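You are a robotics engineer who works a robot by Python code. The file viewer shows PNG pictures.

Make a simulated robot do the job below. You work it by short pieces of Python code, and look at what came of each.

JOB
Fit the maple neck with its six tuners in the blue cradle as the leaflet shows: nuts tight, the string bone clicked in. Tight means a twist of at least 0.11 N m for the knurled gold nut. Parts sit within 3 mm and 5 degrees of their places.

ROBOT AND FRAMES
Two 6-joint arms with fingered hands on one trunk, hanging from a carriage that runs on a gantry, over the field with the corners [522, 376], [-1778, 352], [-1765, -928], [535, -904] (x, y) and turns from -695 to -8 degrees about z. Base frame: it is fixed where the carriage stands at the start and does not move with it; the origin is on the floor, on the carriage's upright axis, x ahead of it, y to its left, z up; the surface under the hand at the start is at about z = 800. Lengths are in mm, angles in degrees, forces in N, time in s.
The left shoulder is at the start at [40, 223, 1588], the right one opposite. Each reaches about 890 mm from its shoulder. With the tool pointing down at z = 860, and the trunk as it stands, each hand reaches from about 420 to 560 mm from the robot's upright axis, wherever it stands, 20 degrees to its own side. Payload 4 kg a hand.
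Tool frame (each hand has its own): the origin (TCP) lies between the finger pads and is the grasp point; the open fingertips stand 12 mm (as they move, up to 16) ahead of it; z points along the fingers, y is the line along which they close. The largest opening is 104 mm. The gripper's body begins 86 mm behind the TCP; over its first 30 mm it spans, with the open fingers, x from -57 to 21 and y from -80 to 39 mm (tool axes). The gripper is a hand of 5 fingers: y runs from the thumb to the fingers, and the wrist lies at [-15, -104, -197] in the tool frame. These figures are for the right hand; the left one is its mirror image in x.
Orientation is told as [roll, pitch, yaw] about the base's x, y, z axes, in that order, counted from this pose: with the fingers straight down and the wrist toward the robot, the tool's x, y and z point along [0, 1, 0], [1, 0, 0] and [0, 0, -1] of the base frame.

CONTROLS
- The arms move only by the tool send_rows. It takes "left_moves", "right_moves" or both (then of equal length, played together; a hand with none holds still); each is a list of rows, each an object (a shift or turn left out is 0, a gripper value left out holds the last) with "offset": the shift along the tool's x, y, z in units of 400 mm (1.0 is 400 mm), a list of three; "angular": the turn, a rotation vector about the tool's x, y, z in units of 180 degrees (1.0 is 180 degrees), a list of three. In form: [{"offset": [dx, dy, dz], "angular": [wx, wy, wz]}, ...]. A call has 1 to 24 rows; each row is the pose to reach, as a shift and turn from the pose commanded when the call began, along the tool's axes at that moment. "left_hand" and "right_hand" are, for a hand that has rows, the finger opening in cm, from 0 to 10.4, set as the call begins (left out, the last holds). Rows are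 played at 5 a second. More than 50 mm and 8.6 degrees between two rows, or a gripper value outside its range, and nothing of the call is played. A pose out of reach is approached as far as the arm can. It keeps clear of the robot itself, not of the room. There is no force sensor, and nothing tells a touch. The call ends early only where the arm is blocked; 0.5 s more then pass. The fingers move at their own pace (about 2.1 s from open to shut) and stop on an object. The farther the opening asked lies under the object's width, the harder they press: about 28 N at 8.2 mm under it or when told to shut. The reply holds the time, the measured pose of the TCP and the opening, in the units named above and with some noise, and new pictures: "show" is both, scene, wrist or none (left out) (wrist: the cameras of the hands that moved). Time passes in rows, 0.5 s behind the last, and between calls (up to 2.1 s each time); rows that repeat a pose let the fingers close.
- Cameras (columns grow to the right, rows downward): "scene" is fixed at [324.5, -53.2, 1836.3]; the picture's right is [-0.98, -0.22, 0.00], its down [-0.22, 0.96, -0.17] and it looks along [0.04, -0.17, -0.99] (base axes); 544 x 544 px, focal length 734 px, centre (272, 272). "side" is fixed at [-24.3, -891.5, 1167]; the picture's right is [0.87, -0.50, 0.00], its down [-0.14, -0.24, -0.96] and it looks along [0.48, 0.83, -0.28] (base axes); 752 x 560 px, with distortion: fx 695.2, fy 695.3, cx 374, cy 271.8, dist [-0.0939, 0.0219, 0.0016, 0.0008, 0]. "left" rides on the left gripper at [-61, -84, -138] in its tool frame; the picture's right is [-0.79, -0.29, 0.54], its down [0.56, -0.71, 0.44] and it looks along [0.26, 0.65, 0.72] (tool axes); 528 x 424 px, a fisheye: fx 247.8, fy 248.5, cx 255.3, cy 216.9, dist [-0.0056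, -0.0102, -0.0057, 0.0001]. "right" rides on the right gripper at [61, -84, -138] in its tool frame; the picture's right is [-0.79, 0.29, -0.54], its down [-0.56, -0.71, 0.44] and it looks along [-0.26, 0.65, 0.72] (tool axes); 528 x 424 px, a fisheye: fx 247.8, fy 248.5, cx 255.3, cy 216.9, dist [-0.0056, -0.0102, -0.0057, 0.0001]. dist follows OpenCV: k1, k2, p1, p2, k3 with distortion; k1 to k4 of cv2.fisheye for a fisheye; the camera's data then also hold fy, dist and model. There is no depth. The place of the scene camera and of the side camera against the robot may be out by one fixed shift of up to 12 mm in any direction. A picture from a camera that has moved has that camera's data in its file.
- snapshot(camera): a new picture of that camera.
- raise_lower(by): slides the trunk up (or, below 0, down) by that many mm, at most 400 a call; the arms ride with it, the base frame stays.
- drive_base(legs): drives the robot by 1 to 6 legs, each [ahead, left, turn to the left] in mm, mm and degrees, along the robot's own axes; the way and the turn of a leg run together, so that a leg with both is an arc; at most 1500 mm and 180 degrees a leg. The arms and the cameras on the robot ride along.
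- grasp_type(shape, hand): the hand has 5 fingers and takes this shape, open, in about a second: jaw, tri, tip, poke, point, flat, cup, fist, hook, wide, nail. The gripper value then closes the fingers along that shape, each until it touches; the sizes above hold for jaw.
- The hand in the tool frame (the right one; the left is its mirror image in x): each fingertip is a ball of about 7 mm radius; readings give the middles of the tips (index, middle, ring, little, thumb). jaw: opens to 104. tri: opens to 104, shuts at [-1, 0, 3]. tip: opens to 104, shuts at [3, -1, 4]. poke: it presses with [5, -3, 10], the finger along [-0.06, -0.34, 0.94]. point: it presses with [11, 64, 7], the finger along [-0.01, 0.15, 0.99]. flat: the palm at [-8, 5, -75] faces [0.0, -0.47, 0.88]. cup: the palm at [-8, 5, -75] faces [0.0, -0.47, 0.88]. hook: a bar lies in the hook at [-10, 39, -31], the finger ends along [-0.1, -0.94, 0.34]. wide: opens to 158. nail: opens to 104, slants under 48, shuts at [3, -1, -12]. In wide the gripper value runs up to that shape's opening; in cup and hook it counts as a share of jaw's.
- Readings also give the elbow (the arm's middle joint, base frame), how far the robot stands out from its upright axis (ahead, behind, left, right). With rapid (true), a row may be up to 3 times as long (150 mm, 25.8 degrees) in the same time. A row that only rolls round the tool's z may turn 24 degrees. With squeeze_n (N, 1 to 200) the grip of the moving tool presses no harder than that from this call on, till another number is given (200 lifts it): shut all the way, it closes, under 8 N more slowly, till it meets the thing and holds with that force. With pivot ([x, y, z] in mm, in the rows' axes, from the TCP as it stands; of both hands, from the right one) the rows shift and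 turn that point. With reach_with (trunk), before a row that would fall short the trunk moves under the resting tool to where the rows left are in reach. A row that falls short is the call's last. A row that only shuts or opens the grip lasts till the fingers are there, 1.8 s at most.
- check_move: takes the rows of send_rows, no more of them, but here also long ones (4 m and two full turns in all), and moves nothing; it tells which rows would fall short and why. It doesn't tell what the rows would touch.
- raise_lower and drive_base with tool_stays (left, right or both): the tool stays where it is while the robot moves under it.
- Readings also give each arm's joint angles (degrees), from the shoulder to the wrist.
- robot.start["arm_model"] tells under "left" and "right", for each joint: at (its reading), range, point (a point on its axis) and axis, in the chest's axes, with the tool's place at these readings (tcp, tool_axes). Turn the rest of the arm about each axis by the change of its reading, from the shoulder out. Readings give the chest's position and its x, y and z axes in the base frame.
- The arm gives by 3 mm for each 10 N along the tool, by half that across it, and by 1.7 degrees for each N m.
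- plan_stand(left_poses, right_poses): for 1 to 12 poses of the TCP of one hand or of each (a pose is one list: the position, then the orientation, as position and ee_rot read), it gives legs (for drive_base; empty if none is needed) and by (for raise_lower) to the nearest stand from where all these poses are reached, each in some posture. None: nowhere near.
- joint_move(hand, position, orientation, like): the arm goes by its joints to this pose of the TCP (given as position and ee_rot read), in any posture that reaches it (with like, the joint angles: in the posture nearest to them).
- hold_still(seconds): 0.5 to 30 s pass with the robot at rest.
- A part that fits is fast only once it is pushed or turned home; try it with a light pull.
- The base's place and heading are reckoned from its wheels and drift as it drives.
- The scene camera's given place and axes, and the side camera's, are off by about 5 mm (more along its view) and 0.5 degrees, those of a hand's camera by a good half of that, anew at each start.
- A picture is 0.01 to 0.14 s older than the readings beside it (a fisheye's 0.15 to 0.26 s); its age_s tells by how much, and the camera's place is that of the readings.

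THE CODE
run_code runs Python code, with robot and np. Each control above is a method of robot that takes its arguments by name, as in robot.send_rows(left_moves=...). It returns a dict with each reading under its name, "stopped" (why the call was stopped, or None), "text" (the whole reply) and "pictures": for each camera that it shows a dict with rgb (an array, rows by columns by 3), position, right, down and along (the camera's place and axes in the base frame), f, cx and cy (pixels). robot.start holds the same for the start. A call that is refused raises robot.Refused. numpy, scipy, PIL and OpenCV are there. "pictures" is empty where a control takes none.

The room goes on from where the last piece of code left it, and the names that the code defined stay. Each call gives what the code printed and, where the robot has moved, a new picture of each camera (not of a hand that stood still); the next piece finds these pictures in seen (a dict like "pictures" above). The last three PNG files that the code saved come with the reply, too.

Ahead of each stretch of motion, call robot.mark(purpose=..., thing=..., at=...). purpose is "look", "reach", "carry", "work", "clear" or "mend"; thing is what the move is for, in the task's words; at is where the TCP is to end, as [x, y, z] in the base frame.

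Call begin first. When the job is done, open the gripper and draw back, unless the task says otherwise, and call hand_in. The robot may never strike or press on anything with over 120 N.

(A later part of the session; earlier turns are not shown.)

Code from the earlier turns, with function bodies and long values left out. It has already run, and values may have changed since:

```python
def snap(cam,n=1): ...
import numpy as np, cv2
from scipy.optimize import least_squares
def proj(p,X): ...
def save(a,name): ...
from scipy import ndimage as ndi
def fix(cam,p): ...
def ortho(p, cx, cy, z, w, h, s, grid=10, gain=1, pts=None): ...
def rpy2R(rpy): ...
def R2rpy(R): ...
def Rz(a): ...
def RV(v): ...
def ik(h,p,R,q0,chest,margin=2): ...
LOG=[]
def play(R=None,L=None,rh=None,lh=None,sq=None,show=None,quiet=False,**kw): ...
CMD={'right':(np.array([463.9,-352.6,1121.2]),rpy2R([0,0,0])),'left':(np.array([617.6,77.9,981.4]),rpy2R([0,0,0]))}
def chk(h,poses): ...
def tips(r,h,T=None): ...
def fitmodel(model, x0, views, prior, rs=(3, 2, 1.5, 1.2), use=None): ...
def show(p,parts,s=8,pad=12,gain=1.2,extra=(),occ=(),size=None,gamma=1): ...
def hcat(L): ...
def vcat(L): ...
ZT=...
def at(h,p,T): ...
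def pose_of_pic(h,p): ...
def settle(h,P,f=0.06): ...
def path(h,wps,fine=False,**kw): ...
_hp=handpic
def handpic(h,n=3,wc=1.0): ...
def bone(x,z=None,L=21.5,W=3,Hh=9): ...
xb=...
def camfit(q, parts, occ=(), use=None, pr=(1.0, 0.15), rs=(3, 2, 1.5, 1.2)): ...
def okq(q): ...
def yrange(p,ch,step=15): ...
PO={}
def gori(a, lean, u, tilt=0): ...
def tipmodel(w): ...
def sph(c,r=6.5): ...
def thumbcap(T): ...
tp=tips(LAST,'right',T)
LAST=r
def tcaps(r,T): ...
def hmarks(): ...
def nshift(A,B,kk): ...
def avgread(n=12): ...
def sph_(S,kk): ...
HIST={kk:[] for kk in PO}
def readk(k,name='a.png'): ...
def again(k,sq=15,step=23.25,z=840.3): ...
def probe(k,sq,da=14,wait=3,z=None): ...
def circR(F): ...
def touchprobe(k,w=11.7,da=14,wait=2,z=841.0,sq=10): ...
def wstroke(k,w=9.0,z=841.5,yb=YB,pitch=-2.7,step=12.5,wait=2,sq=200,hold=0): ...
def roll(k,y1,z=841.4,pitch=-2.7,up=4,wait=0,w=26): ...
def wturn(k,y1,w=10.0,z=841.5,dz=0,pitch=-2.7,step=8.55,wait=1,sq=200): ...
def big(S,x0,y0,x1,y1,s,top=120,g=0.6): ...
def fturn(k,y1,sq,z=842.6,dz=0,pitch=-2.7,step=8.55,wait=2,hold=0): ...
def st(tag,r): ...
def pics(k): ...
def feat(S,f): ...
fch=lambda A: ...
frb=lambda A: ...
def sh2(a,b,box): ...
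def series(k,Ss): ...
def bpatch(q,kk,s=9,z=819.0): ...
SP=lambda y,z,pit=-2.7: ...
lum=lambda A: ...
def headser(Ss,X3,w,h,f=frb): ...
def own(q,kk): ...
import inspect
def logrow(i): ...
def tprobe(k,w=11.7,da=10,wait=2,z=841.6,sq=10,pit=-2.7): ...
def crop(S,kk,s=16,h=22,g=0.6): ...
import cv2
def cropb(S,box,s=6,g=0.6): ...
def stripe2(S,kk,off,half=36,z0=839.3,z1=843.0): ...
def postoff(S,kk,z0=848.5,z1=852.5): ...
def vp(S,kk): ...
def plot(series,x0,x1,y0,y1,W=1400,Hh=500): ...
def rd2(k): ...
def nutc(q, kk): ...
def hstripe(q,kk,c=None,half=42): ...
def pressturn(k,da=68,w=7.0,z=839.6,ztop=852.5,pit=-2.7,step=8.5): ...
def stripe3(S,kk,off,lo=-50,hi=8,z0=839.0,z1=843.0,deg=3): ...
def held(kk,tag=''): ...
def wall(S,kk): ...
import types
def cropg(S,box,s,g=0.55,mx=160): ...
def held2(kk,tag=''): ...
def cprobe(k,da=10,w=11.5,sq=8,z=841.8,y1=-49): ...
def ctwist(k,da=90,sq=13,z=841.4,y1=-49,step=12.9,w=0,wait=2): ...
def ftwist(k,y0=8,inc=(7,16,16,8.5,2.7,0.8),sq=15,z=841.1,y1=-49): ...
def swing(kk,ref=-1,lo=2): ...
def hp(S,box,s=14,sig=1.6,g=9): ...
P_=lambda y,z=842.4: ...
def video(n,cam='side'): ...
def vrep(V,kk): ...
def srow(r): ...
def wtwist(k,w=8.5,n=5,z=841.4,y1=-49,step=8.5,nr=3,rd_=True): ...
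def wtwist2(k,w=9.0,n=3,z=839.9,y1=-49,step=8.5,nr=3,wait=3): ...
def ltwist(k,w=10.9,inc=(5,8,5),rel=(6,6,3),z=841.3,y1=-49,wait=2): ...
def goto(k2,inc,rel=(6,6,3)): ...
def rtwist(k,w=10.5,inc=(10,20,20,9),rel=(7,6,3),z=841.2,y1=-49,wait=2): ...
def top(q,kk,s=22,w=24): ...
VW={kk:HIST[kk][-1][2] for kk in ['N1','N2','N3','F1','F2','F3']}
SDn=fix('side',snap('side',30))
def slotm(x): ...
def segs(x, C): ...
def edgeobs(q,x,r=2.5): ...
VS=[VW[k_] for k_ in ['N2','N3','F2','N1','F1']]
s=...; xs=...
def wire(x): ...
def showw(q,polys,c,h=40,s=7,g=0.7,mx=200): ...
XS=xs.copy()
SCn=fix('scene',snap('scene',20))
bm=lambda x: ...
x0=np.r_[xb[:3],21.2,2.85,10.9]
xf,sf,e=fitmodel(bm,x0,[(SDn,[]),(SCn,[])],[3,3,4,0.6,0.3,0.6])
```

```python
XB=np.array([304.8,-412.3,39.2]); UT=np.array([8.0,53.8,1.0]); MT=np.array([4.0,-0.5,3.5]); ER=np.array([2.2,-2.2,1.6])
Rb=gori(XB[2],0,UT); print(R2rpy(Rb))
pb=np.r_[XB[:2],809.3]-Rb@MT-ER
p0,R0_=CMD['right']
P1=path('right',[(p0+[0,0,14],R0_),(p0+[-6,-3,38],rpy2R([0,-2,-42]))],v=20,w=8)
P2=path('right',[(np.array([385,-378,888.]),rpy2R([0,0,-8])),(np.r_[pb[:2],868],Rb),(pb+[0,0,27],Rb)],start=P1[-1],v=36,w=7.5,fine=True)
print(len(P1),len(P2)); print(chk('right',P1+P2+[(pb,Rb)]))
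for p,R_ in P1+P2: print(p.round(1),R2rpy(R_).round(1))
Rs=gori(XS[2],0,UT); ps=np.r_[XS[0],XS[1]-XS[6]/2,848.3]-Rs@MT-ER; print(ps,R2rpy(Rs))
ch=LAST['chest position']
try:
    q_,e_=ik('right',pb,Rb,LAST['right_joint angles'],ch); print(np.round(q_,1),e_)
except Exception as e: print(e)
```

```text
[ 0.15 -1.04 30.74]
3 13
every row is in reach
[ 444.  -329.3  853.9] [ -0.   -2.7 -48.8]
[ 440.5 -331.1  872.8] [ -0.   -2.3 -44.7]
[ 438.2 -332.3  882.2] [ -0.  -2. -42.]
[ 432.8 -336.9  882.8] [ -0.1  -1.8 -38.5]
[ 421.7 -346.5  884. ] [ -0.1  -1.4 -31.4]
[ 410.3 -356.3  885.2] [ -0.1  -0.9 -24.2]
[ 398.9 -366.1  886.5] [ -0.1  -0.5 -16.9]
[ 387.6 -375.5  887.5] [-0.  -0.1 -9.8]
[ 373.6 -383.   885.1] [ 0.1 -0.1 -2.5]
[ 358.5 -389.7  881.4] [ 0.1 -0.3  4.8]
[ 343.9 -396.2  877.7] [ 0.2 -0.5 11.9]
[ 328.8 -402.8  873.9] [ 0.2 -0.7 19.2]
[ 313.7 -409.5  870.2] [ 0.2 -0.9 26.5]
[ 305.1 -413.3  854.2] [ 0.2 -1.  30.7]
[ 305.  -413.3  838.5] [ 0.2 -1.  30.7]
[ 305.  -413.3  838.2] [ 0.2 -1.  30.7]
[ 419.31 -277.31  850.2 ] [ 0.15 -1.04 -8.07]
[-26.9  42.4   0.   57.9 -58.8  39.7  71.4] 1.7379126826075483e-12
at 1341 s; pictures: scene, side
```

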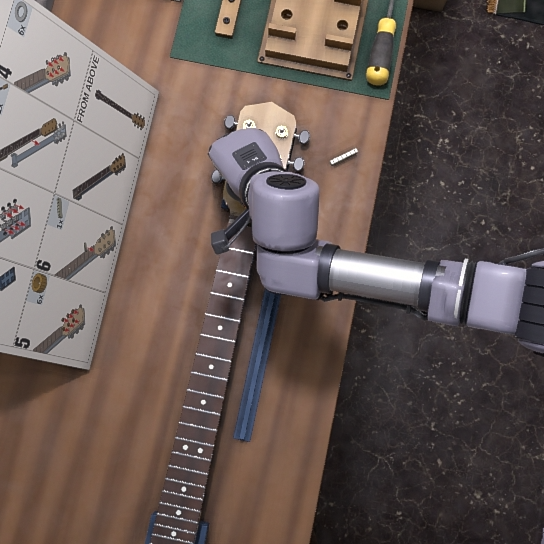

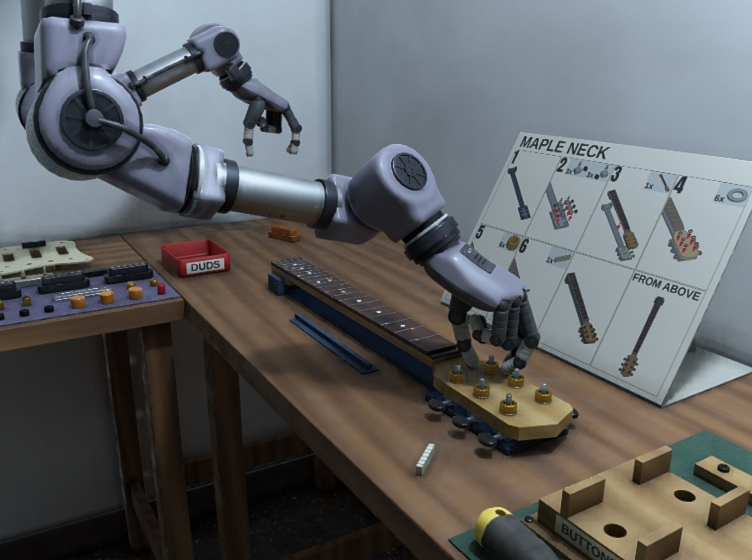

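```python
robot.mark(purpose='reach',thing='string bone',at=(pb+ER).tolist())
r=play(R=P1,quiet=True); print(r['stopped'],r['right_position'])
LAST=robot.grasp_type(shape='tip',hand='right'); print(LAST['stopped'],LAST['right_gripper_width'])
r=play(R=P2,rh=53,sq=5,quiet=True); print(r['stopped'],r['right_position'],r['right_ee_rot'],r['right_gripper_width'],r['right_fingertips'],r['right_joint angles'])
qB=handpic('right',8); SB=fix('side',snap('side',12))
print('tcp-cmd',(qB['T'][0]-CMD['right'][0]).round(2),R2rpy(qB['T'][1]).round(2))
tp=tips(LAST,'right',qB['T']); print(tp[[0,4]].round(2))
balls=[sph(tp[i],7) for i in (0,4)] if 'sph' in globals() else []
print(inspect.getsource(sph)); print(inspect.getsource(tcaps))
```

```text
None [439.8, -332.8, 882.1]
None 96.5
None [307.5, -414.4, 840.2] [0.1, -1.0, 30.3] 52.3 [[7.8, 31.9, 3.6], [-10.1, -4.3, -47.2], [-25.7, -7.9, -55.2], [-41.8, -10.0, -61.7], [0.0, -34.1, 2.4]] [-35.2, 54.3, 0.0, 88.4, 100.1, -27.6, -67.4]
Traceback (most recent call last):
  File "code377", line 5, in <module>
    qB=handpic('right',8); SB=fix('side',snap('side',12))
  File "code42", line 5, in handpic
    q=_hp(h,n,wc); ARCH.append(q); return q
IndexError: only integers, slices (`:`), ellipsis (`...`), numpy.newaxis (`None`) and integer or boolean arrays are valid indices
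at 1346 s; pictures: scene, right, side
```

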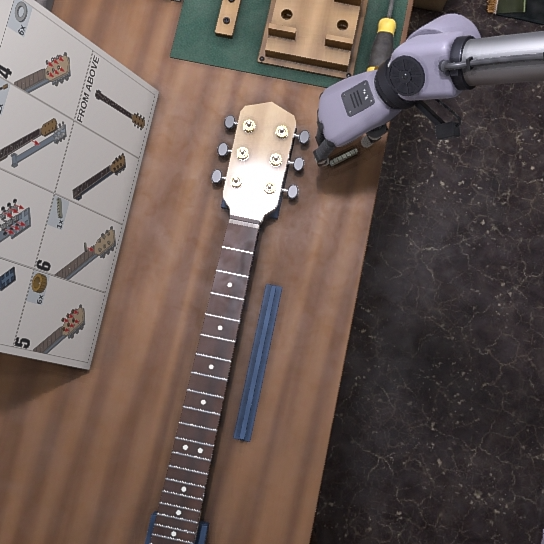

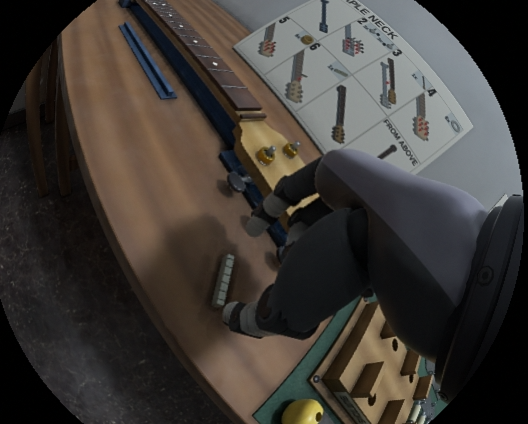

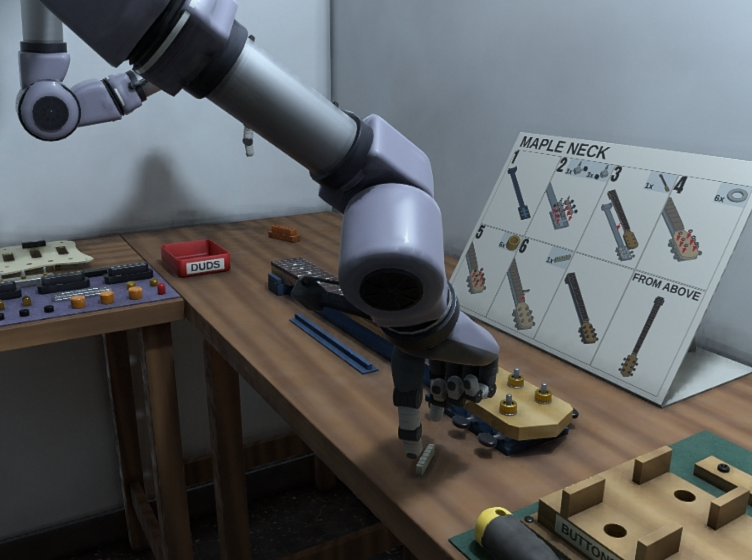

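```python
import traceback
def names(fn,seen_=None):
    seen_=seen_ if seen_ is not None else set(); out={}
    def co(c):
        s=set(c.co_names)
        for x in c.co_consts:
            if hasattr(x,'co_names'): s|=co(x)
        return s
    for n in co(fn.__code__):
        if n in globals() and n not in seen_:
            seen_.add(n); v=globals()[n]
            if isinstance(v,types.FunctionType) and v.__globals__ is globals(): out.update(names(v,seen_))
            else: out[n]=(fn.__name__,type(v).__name__,getattr(v,'shape',''))
    return out
print(names(_hp))
import dis
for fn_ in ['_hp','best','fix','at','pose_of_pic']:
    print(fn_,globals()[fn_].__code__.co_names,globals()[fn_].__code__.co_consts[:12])
```

```text
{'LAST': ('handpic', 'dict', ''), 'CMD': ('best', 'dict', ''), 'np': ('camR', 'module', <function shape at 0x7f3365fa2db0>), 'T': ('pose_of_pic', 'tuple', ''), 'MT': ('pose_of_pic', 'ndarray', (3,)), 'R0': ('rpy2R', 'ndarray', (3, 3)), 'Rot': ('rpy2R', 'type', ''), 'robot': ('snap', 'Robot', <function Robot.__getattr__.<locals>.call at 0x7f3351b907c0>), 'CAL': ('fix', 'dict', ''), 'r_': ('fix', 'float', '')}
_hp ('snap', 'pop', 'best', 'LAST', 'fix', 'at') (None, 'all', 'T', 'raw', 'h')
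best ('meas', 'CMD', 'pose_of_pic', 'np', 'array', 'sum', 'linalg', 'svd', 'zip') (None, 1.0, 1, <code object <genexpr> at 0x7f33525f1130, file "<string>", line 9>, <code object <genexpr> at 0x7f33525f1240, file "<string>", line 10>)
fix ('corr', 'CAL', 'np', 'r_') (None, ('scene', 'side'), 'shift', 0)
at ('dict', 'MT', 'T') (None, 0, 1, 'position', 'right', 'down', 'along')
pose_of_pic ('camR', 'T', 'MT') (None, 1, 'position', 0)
at 1346 s; pictures: none, as the robot has not moved
```

```python
MID=np.array(MT); 
dis.dis(at); dis.dis(pose_of_pic)
```

```text
2           RESUME                   0

  3           LOAD_GLOBAL              1 (dict + NULL)
              LOAD_FAST                1 (p)
              CALL                     1
              STORE_FAST_LOAD_FAST    50 (q, T)
              LOAD_CONST               1 (0)
              BINARY_SUBSCR
              LOAD_FAST                2 (T)
              LOAD_CONST               2 (1)
              BINARY_SUBSCR
              LOAD_GLOBAL              2 (MT)
              LOAD_FAST                0 (h)
              BINARY_SUBSCR
              LOAD_CONST               1 (0)
              BINARY_SUBSCR
              BINARY_OP                4 (@)
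              BINARY_OP                0 (+)
              LOAD_FAST                3 (q)
              LOAD_CONST               3 ('position')
              STORE_SUBSCR
              LOAD_GLOBAL              2 (MT)
              LOAD_FAST                0 (h)
              BINARY_SUBSCR
              LOAD_CONST               2 (1)
              BINARY_SUBSCR
              LOAD_FAST                2 (T)
              LOAD_CONST               2 (1)
              BINARY_SUBSCR
              LOAD_ATTR                4 (T)
              BINARY_OP                4 (@)
              UNPACK_SEQUENCE          3
              LOAD_FAST                3 (q)
              LOAD_CONST               4 ('right')
              STORE_SUBSCR
              LOAD_FAST                3 (q)
              LOAD_CONST               5 ('down')
              STORE_SUBSCR
              LOAD_FAST                3 (q)
              LOAD_CONST               6 ('along')
              STORE_SUBSCR
              LOAD_FAST                3 (q)
              RETURN_VALUE
  4           RESUME                   0

  5           LOAD_GLOBAL              1 (camR + NULL)
              LOAD_FAST                1 (p)
              CALL                     1
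              LOAD_ATTR                2 (T)
              LOAD_GLOBAL              4 (MT)
              LOAD_FAST                0 (h)
              BINARY_SUBSCR
              LOAD_CONST               1 (1)
              BINARY_SUBSCR
              BINARY_OP                4 (@)
              STORE_FAST_LOAD_FAST    33 (R, p)
              LOAD_CONST               2 ('position')
              BINARY_SUBSCR
              LOAD_FAST                2 (R)
              LOAD_GLOBAL              4 (MT)
              LOAD_FAST                0 (h)
              BINARY_SUBSCR
              LOAD_CONST               3 (0)
              BINARY_SUBSCR
              BINARY_OP                4 (@)
              BINARY_OP               10 (-)
              LOAD_FAST                2 (R)
              BUILD_TUPLE              2
              RETURN_VALUE
at 1346 s; pictures: none, as the robot has not moved
```

```python
A0=np.array([[-0.79,0.29,-0.54],[-0.56,-0.71,0.44],[-0.26,0.65,0.72]]); U_,_,Vt=np.linalg.svd(A0); A0=U_@Vt
MT={'right':(np.array([61.,-84,-138]),A0)}
def mres(x,q):
    MT['right']=(np.array([61.,-84,-138])+x[:3],A0@RV(x[3:]).T); q2=fix('right',at('right',q['raw'],q['T']))
    return np.r_[np.array(q2['position'])-np.array(q['position']),100*np.concatenate([np.array(q2[a])-np.array(q[a]) for a in('right','down','along')])]
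s=least_squares(lambda x:mres(x,VW['N2']),np.zeros(6),x_scale=1,xtol=1e-14,ftol=1e-14); print(s.x,np.abs(s.fun).max())
print([np.abs(mres(s.x,VW[k_])).max() for k_ in VW]); print(MT['right'])
qB=handpic('right',8); SB=fix('side',snap('side',12))
print('tcp-cmd',(qB['T'][0]-CMD['right'][0]).round(2),R2rpy(qB['T'][1]).round(2))
tp=tips(LAST,'right',qB['T']); print(tp[[0,4]].round(2))
```

```text
[-0.1   0.4  -0.    0.07 -0.04 -0.08] 1.3528733688872308e-11
[np.float64(1.3415046851150692e-11), np.float64(1.3528733688872308e-11), np.float64(1.3415046851150692e-11), np.float64(1.3528733688872308e-11), np.float64(1.3528733688872308e-11), np.float64(1.3528733688872308e-11)]
(array([  60.9,  -83.6, -138. ]), array([[-0.79,  0.29, -0.54],
       [-0.56, -0.71,  0.44],
       [-0.26,  0.65,  0.72]]))
tcp-cmd [ 1.7  -0.85  0.67] [ 0.12 -1.04 30.45]
[[ 330.32 -391.25  835.87]
 [ 277.36 -431.43  835.85]]
at 1346 s; pictures: none, as the robot has not moved
```

```python
def pcaps(r,T):
    p,R=T; F=np.array(r['right_fingertips']); t=F[4]; f=F[0]; w=r['right_gripper_width']; I,Tm=tipmodel(w)
    C=[(f,f+I[1]-I[0],7.3),(f+I[1]-I[0],I[2],8.8),(I[2],I[3],9.5),(t,t+Tm[1]-Tm[0],8.8),(t+Tm[1]-Tm[0],Tm[2]+[-3,0,0],13),(Tm[2]+[-3,0,0],np.array([-5,-28,-95.]),23),
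       (np.array([-10,20,-34.]),F[1],10),(np.array([-10,20,-34.]),np.array([-10,30,-80.]),10),(np.array([-31,20,-34.]),F[2]+[0,6,12],9),(np.array([-31,20,-34.]),np.array([-31,25,-80.]),9),(np.array([-49,9,-50.]),F[3],9)]
    return [('c',p+R@a,p+R@b,r_) for a,b,r_ in C]+thumbcap(T)
BD=(21.2,2.85,10.9)
bn=lambda x,z=None: bone(x,z=z,L=BD[0],W=BD[1],Hh=BD[2])
occ=pcaps(LAST,qB['T'])
x1,s1,e1=fitmodel(lambda x:bn(x),XB,[(qB,occ)],[3,3,3]); print('bone in hand picture',x1,s1,e1)
qB2=camfit(qB,bn(XB)+hmarks(),occ,pr=(2,0.2),rs=(4,3,2,1.5,1.2))
x2,s2,e2=fitmodel(lambda x:bn(x),XB,[(qB2,occ)],[3,3,3]); print('after camfit',x2,s2,e2)
tp=tips(LAST,'right',qB2['T']); print('tips in bone axes',((tp[[0,4]]-np.r_[x2[:2],ZT])@Rz(x2[2])).round(2))
balls=[sph(tp[i],7) for i in (0,4)]
save(hcat([show(qB2,bn(x2)+balls,s=6,size=130,gamma=0.6),show(SB,bn(XB)+balls[1:],s=11,size=70,gamma=0.6)]),'a.png')
```

```text
bone in hand picture [ 306.44 -411.86   40.4 ] [0.17 0.14 0.37] 0.39793801087783753
camfit [-2.62 -0.49  2.01  0.42 -0.09 -0.79] [0.31 0.18 0.48 0.18 0.16 0.1 ] 0.69 tcp-cmd [-0.92 -1.35  2.68]
after camfit [ 304.91 -412.34   39.4 ] [0.17 0.15 0.39] 0.44763654901246047
tips in bone axes [[ 30.73   1.    36.42]
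 [-35.64   4.49  36.03]]
at 1346 s; pictures: a.png
```

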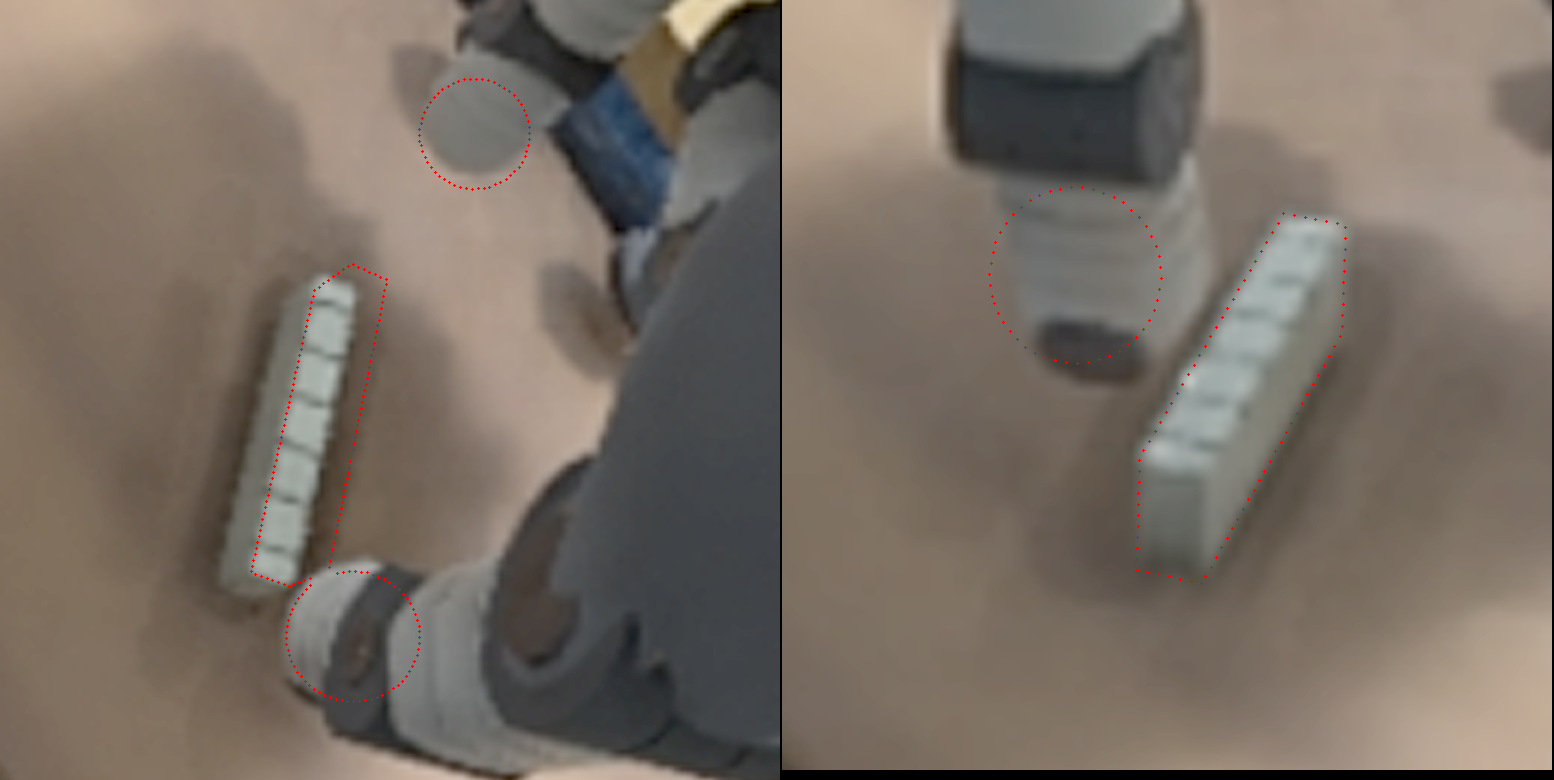

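```python
def topface(x,z=None):
    z=(ZT if z is None else z)+BD[2]; return [np.array([[a*BD[0],b*BD[1],dz] for a in(-1,1) for b in(-1,1) for dz in(0,-0.2)])@Rz(x[2]).T+np.r_[x[:2],z]]
g=np.array([304.2,-409.1,39.5])
xt,st_,et=fitmodel(topface,g,[(qB,occ)],[3,3,3],rs=(2,1.5,1.2)); print('top face',xt,st_,et)
xw,sw,ew=fitmodel(bn,xt,[(qB,occ)],[3,3,3],rs=(1.2,1.0)); print('whole',xw,sw,ew)
tp=tips(LAST,'right',qB['T']); print('tips in bone axes',((tp[[0,4]]-np.r_[xt[:2],ZT])@Rz(xt[2])).round(2))
# the pose against the head, for the height
T1=(qB['T'][0]+np.r_[XB[:2]-xt[:2],0],qB['T'][1]); qB1=fix('right',at('right',qB['raw'],T1)); qB1.update(T=T1,raw=qB['raw'],h='right'); occ1=pcaps(LAST,T1)
qB2=camfit(qB1,topface(XB)+hmarks()+slotm(XS)[1:],occ1,pr=(2,0.2),rs=(2.5,2,1.5,1.2)); occ2=pcaps(LAST,qB2['T'])
x2,s2,e2=fitmodel(topface,XB,[(qB2,occ2)],[3,3,3],rs=(2,1.5,1.2)); print('after camfit',x2,s2,e2)
tp=tips(LAST,'right',qB2['T']); print('tips in bone axes',((tp[[0,4]]-np.r_[x2[:2],ZT])@Rz(x2[2])).round(2))
balls=[sph(tp[i],7) for i in (0,4)]
save(hcat([show(qB2,bn(x2)+topface(x2)+balls,s=5,size=130,gamma=0.6),show(SB,bn(XB)+balls[1:],s=9,size=70,gamma=0.6),show(qB2,hmarks()+slotm(XS)[1:],s=4,size=130,gamma=0.7,occ=occ2)]),'a.png')
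```

```text
top face [ 303.62 -408.72   40.12] [0.16 0.13 0.31] 0.42171533187564253
whole [ 303.73 -408.71   40.01] [0.19 0.16 0.3 ] 0.353360600171297
tips in bone axes [[ 31.67  -3.84  34.21]
 [-34.71  -0.45  34.19]]
camfit [-1.16  0.53  2.54 -0.06  0.18  0.1 ] [0.33 0.15 0.5  0.17 0.15 0.08] 0.7 tcp-cmd [ 1.72 -3.9   3.21]
after camfit [ 304.89 -412.07   40.3 ] [0.15 0.13 0.31] 0.4439897103131882
tips in bone axes [[ 30.9   -2.85  36.65]
 [-35.48   0.64  36.85]]
at 1346 s; pictures: a.png
```

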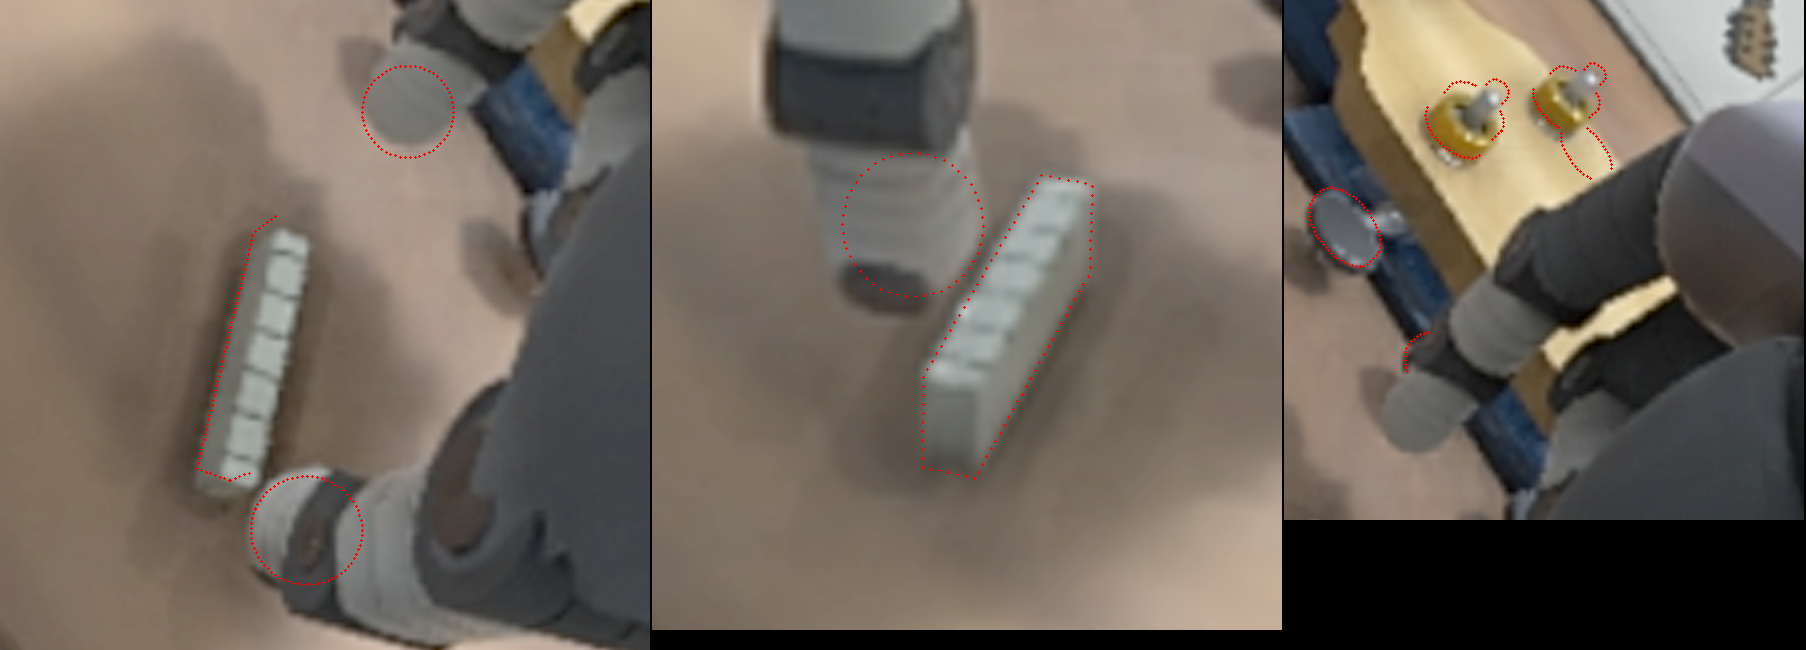

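```python
def bonetop(q,x,z,show_=None):
    # bright top face: centre, bearing and length from a rectified patch
    x=np.array(x,float); A=q['rgb'].astype(float).mean(-1)
    for it in range(3):
        a=np.arange(-30,30.01,0.1); b=np.arange(-9,9.01,0.1); P=(np.stack(np.meshgrid(a,b,[0.],indexing='ij'),-1).reshape(-1,3))@Rz(x[2]).T+np.r_[x[:2],z]
        uv=proj(q,P); I=ndi.map_coordinates(A,[uv[:,1],uv[:,0]],order=3).reshape(len(a),len(b)); cs=[]
        for a0 in(-14,-7,0,7,14):
            v=I[np.abs(a-a0)<2.3].mean(0); g=np.gradient(ndi.gaussian_filter1d(v,2)); n=int(round(2*BD[1]/0.1)); sc=g[:-n]-g[n:]; i=sc.argmax()
            e0=max(i-8,0)+g[max(i-8,0):i+9].argmax(); e1=i+n-8+g[i+n-8:i+n+9].argmin(); cs.append(((b[e0]+b[e1])/2,b[e1]-b[e0]))
        cs=np.array(cs); pf=np.polyfit([-14,-7,0,7,14],cs[:,0],1); v=I[:,np.abs(b-pf[1])<1.5].mean(1); hi=np.percentile(v[np.abs(a)<17],70); en=[]
        for sg in(-1,1):
            m=a*sg>14; vv=v[m][::sg]; aa=a[m][::sg]; lo=vv[np.abs(aa)>24.5].mean(); j=np.where(vv>(hi+lo)/2)[0].max(); en.append(aa[j])
        x=np.r_[x[:2]+(Rz(x[2])@[np.mean(en),pf[1],0])[:2],x[2]+np.degrees(pf[0])]
    if show_ is not None: show_.append(np.repeat(np.clip(I.T[::-1]*255/I.max(),0,255).astype(np.uint8)[...,None],3,-1))
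    print('top',x.round(2),'len %.1f'%(en[1]-en[0]),'wid',cs[:,1].round(1),'res',(cs[:,0]-np.polyval(pf,[-14,-7,0,7,14])).round(2)); return x
im=[]
xt=bonetop(qB,[302.5,-410,40],ZT+10.9,im)
tp=tips(LAST,'right',qB['T']); print('tips in bone axes',((tp[[0,4]]-np.r_[xt[:2],ZT])@Rz(xt[2])).round(2))
xsd=bonetop(SB,XB,ZT+10.9,im)
T1=(qB['T'][0]+np.r_[XB[:2]-xt[:2],0],qB['T'][1]); qB1=fix('right',at('right',qB['raw'],T1)); qB1.update(T=T1,raw=qB['raw'],h='right'); occ1=pcaps(LAST,T1)
qB2=camfit(qB1,bn(XB)+hmarks(),occ1,pr=(1.2,0.2),rs=(1.5,1.2,1.0)); occ2=pcaps(LAST,qB2['T'])
x2=bonetop(qB2,XB,ZT+10.9,im); tp=tips(LAST,'right',qB2['T']); print('tips in bone axes',((tp[[0,4]]-np.r_[x2[:2],ZT])@Rz(x2[2])).round(2))
balls=[sph(tp[i],7) for i in (0,4)]
save(hcat([show(qB2,bn(x2)+balls,s=5,size=130,gamma=0.6),vcat(im),show(qB2,hmarks()+slotm(XS)[1:],s=4,size=130,gamma=0.7,occ=occ2)]),'a.png')
```

```text
top [ 300.77 -411.05   39.96] len 41.5 wid [5.8 5.9 5.5 5.4 6. ] res [-0.01  0.04 -0.05  0.    0.01]
tips in bone axes [[ 35.36  -3.8   34.21]
 [-31.03  -0.59  34.19]]
top [ 304.52 -412.51   39.4 ] len 42.9 wid [5.9 6.1 5.9 5.8 5.6] res [-0.05  0.15 -0.14  0.01  0.02]
camfit [-0.34  0.07  0.33 -0.13  0.15  0.05] [0.3  0.15 0.44 0.17 0.14 0.09] 0.62 tcp-cmd [ 5.39 -2.04  1.  ]
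top [ 304.61 -412.3    40.02] len 41.6 wid [5.8 5.8 5.5 5.4 6. ] res [ 0.01  0.01 -0.04  0.01  0.01]
tips in bone axes [[ 35.28  -3.66  34.42]
 [-31.11  -0.44  34.64]]
at 1346 s; pictures: a.png
```

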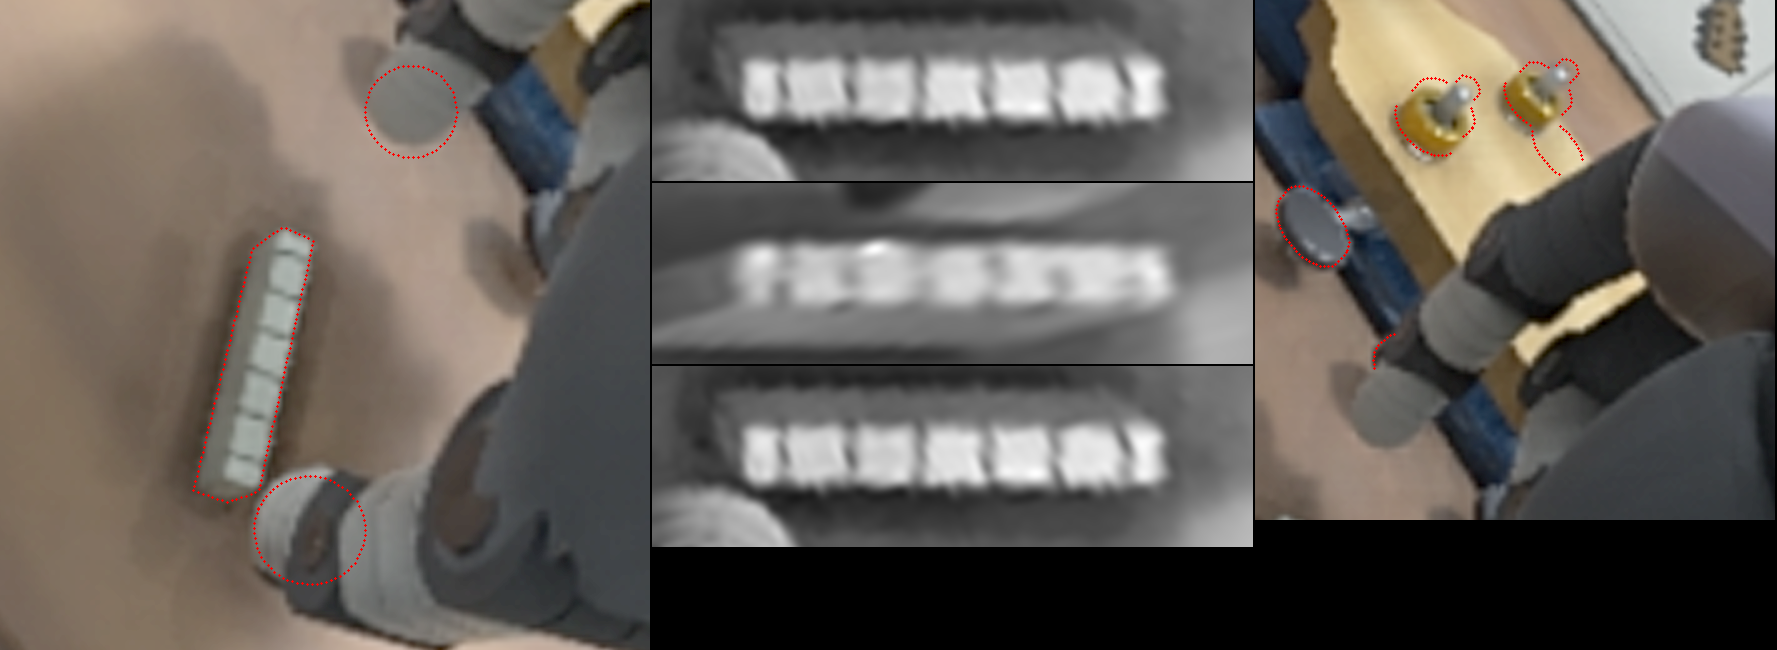

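```python
p0,R0_=CMD['right']; Rbn=Rz(39.9); mid0=p0+R0_@MID
R1_=Rz(1.7)@R0_; mid1=mid0+Rbn@[-1.6,2.0,0]+[0,0,-26.3]; p1=mid1-R1_@MID
P=path('right',[(np.r_[p1[:2],p0[2]-13],R1_),(p1,R1_)],v=13,blend=6,fine=True); print(len(P),chk('right',P))
r=play(R=P,quiet=True); print(r['stopped'],r['right_position'],(np.array(r['right_position'])-CMD['right'][0]).round(1),r['right_ee_rot'],r['right_gripper_width'],r['right_fingertips'])
qC=handpic('right',8); SC_=fix('side',snap('side',12)); im=[]
xt=bonetop(qC,xt,ZT+10.9,im); tp=tips(LAST,'right',qC['T']); print('tips in bone axes',((tp[[0,4]]-np.r_[xt[:2],ZT])@Rz(xt[2])).round(2))
T1=(qC['T'][0]+np.r_[XB[:2]-xt[:2],0],qC['T'][1]); tq=tips(LAST,'right',T1)
save(hcat([show(qC,bn(xt)+[sph(tp[i],7) for i in (0,4)],s=5,size=130,gamma=0.6),show(SC_,bn(XB)+[sph(tq[i],7) for i in (0,4)],s=8,size=80,gamma=0.5),im[0]]),'a.png')
```

```text
4 every row is in reach
None [304.2, -414.0, 814.2] [ 1.6 -1.3  2.3] [0.2, -1.0, 32.3] 52.3 [[7.8, 31.9, 3.6], [-10.1, -4.3, -47.2], [-25.7, -7.9, -55.2], [-41.8, -10.0, -61.7], [0.0, -34.1, 2.4]]
top [ 302.23 -411.47   39.63] len 41.2 wid [5.5 5.8 5.4 5.9 5.4] res [-0.08  0.    0.14  0.02 -0.09]
tips in bone axes [[ 32.75   1.25   8.75]
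 [-33.71   1.89   8.69]]
at 1347 s; pictures: scene, right, side, a.png
```

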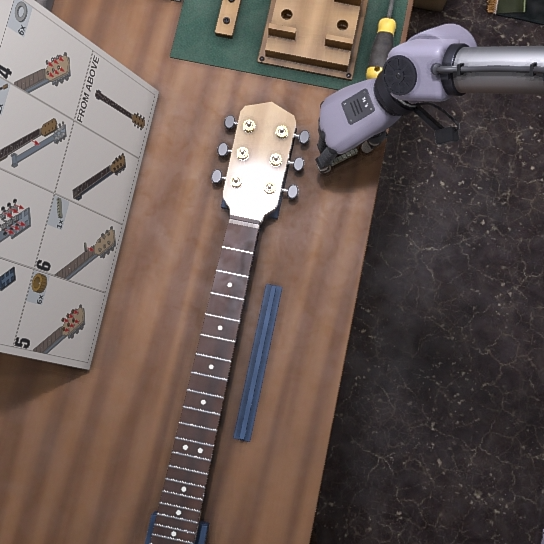

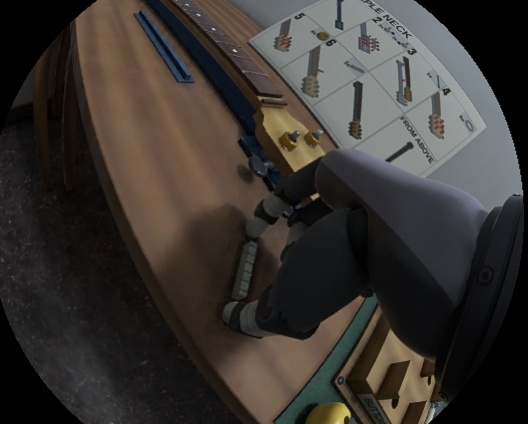

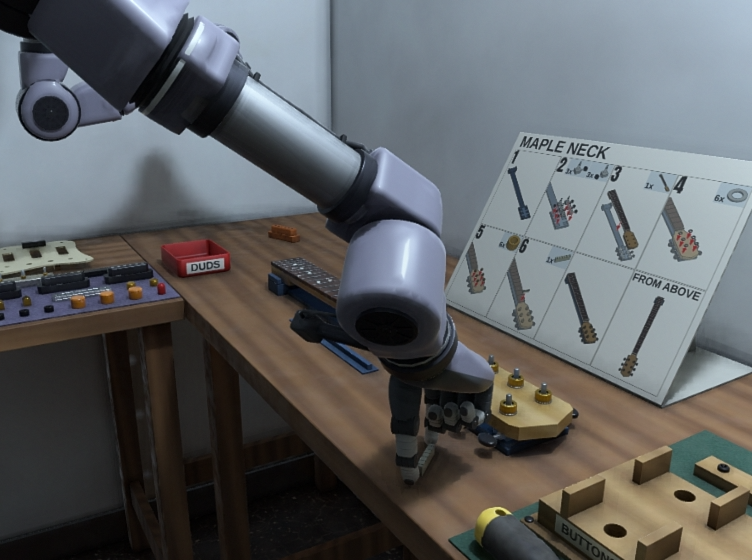

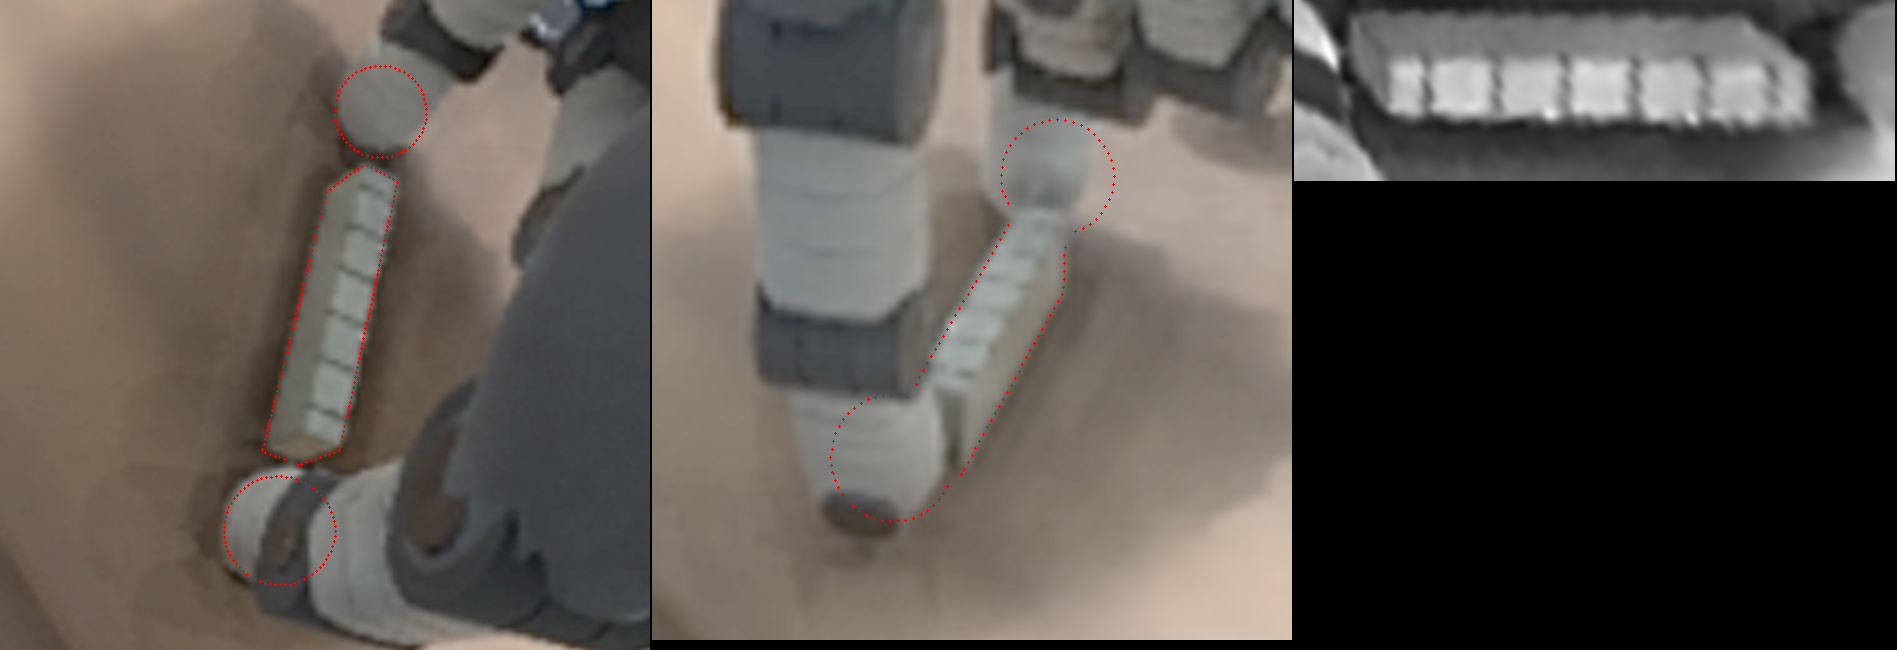

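```python
p0,R0_=CMD['right']; Rbn=Rz(39.6); mid0=p0+R0_@MID
R1_=Rz(-1.0)@R0_; mid1=mid0+Rbn@[0.6,-2.2,0]+[0,0,-0.8]; p1=mid1-R1_@MID
r=play(R=settle('right',[(p1,R1_)]),rh=45.5,sq=5,quiet=True); print(r['stopped'],r['right_position'],(np.array(r['right_position'])-CMD['right'][0]).round(1),r['right_ee_rot'],r['right_gripper_width'],r['right_fingertips'])
qC=handpic('right',8); SC_=fix('side',snap('side',12)); im=[]
xt=bonetop(qC,xt,ZT+10.9,im); tp=tips(LAST,'right',qC['T']); print('tips in bone axes',((tp[[0,4]]-np.r_[xt[:2],ZT])@Rz(xt[2])).round(2))
T1=(qC['T'][0]+np.r_[XB[:2]-xt[:2],0],qC['T'][1]); tq=tips(LAST,'right',T1)
save(hcat([show(qC,[sph(tp[i],7) for i in (0,4)]+topface(xt),s=6,size=120,gamma=0.6),show(SC_,bn(XB)+[sph(tq[i],7) for i in (0,4)],s=11,size=66,gamma=0.5)]),'a.png')
```

```text
None [306.6, -417.1, 812.8] [ 2.2 -3.   1.7] [0.0, -1.0, 31.5] 45.4 [[7.6, 28.8, 3.4], [-10.1, -4.3, -47.2], [-25.7, -7.9, -55.2], [-41.8, -10.0, -61.7], [0.4, -31.1, 2.4]]
top [ 302.24 -413.68   39.92] len 37.2 wid [5.8 5.9 5.7 6.1 5.9] res [ 0.    0.    0.05 -0.1   0.05]
tips in bone axes [[ 30.42  -0.89   6.97]
 [-29.9    0.8    6.91]]
at 1348 s; pictures: scene, right, side, a.png
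```

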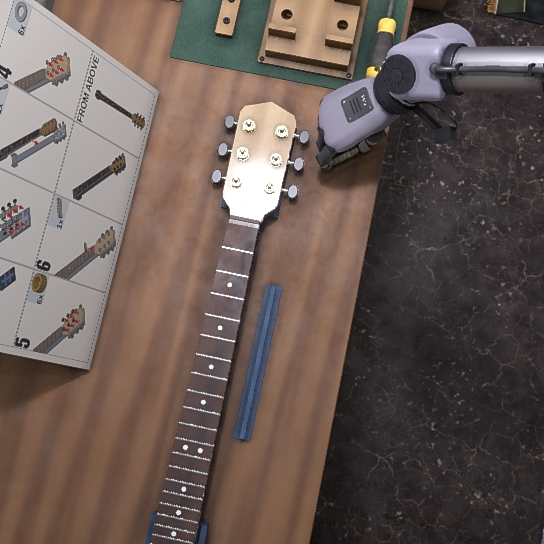

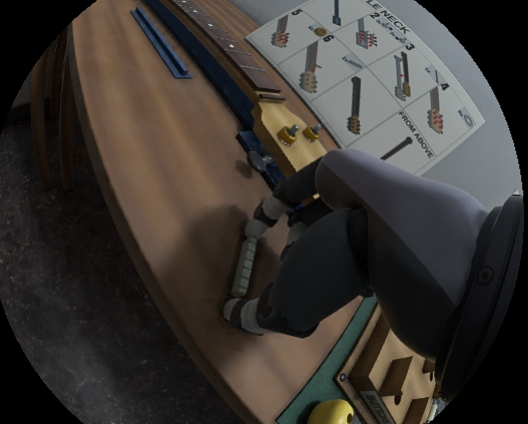

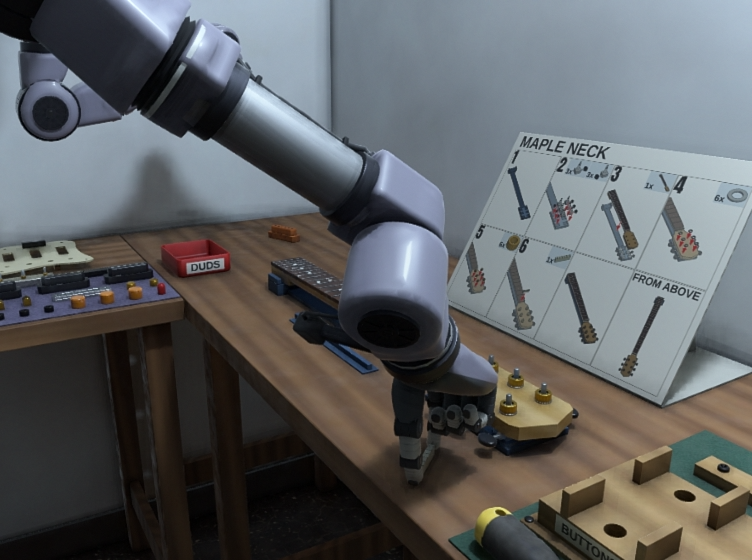

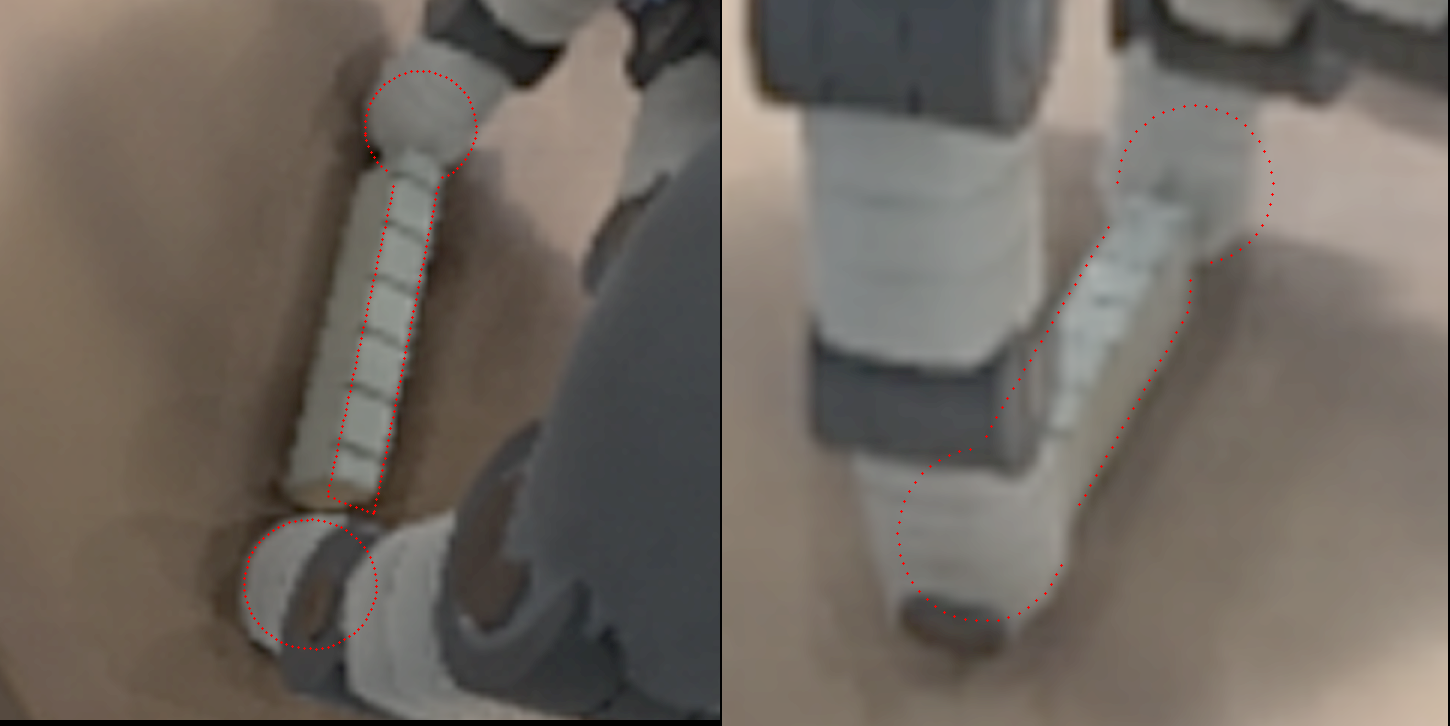

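```python
p0,R0_=CMD['right']; p1=p0+Rbn@[1.5,0,0]+[0,0,0.1]; R1_=Rz(0.4)@R0_
r=play(R=[(p1,R1_)]*3,rh=35,sq=5,quiet=True); print(r['stopped'],r['right_gripper_width'],r['right_fingertips'],(np.array(r['right_position'])-CMD['right'][0]).round(1))
qD=handpic('right',6); SD_=fix('side',snap('side',8)); tp=tips(LAST,'right',qD['T'])
save(hcat([show(qD,[sph(tp[i],7) for i in (0,4)],s=6,size=120,gamma=0.6),show(SD_,bn(XB),s=11,size=66,gamma=0.5)]),'a.png')
```

```text
None 40.8 [[8.1, 25.3, 4.1], [-9.8, -4.0, -50.8], [-26.3, -6.9, -58.9], [-42.7, -10.2, -65.2], [0.2, -27.7, 3.5]] [ 1.3 -2.7  1.9]
at 1349 s; pictures: scene, right, side, a.png
```

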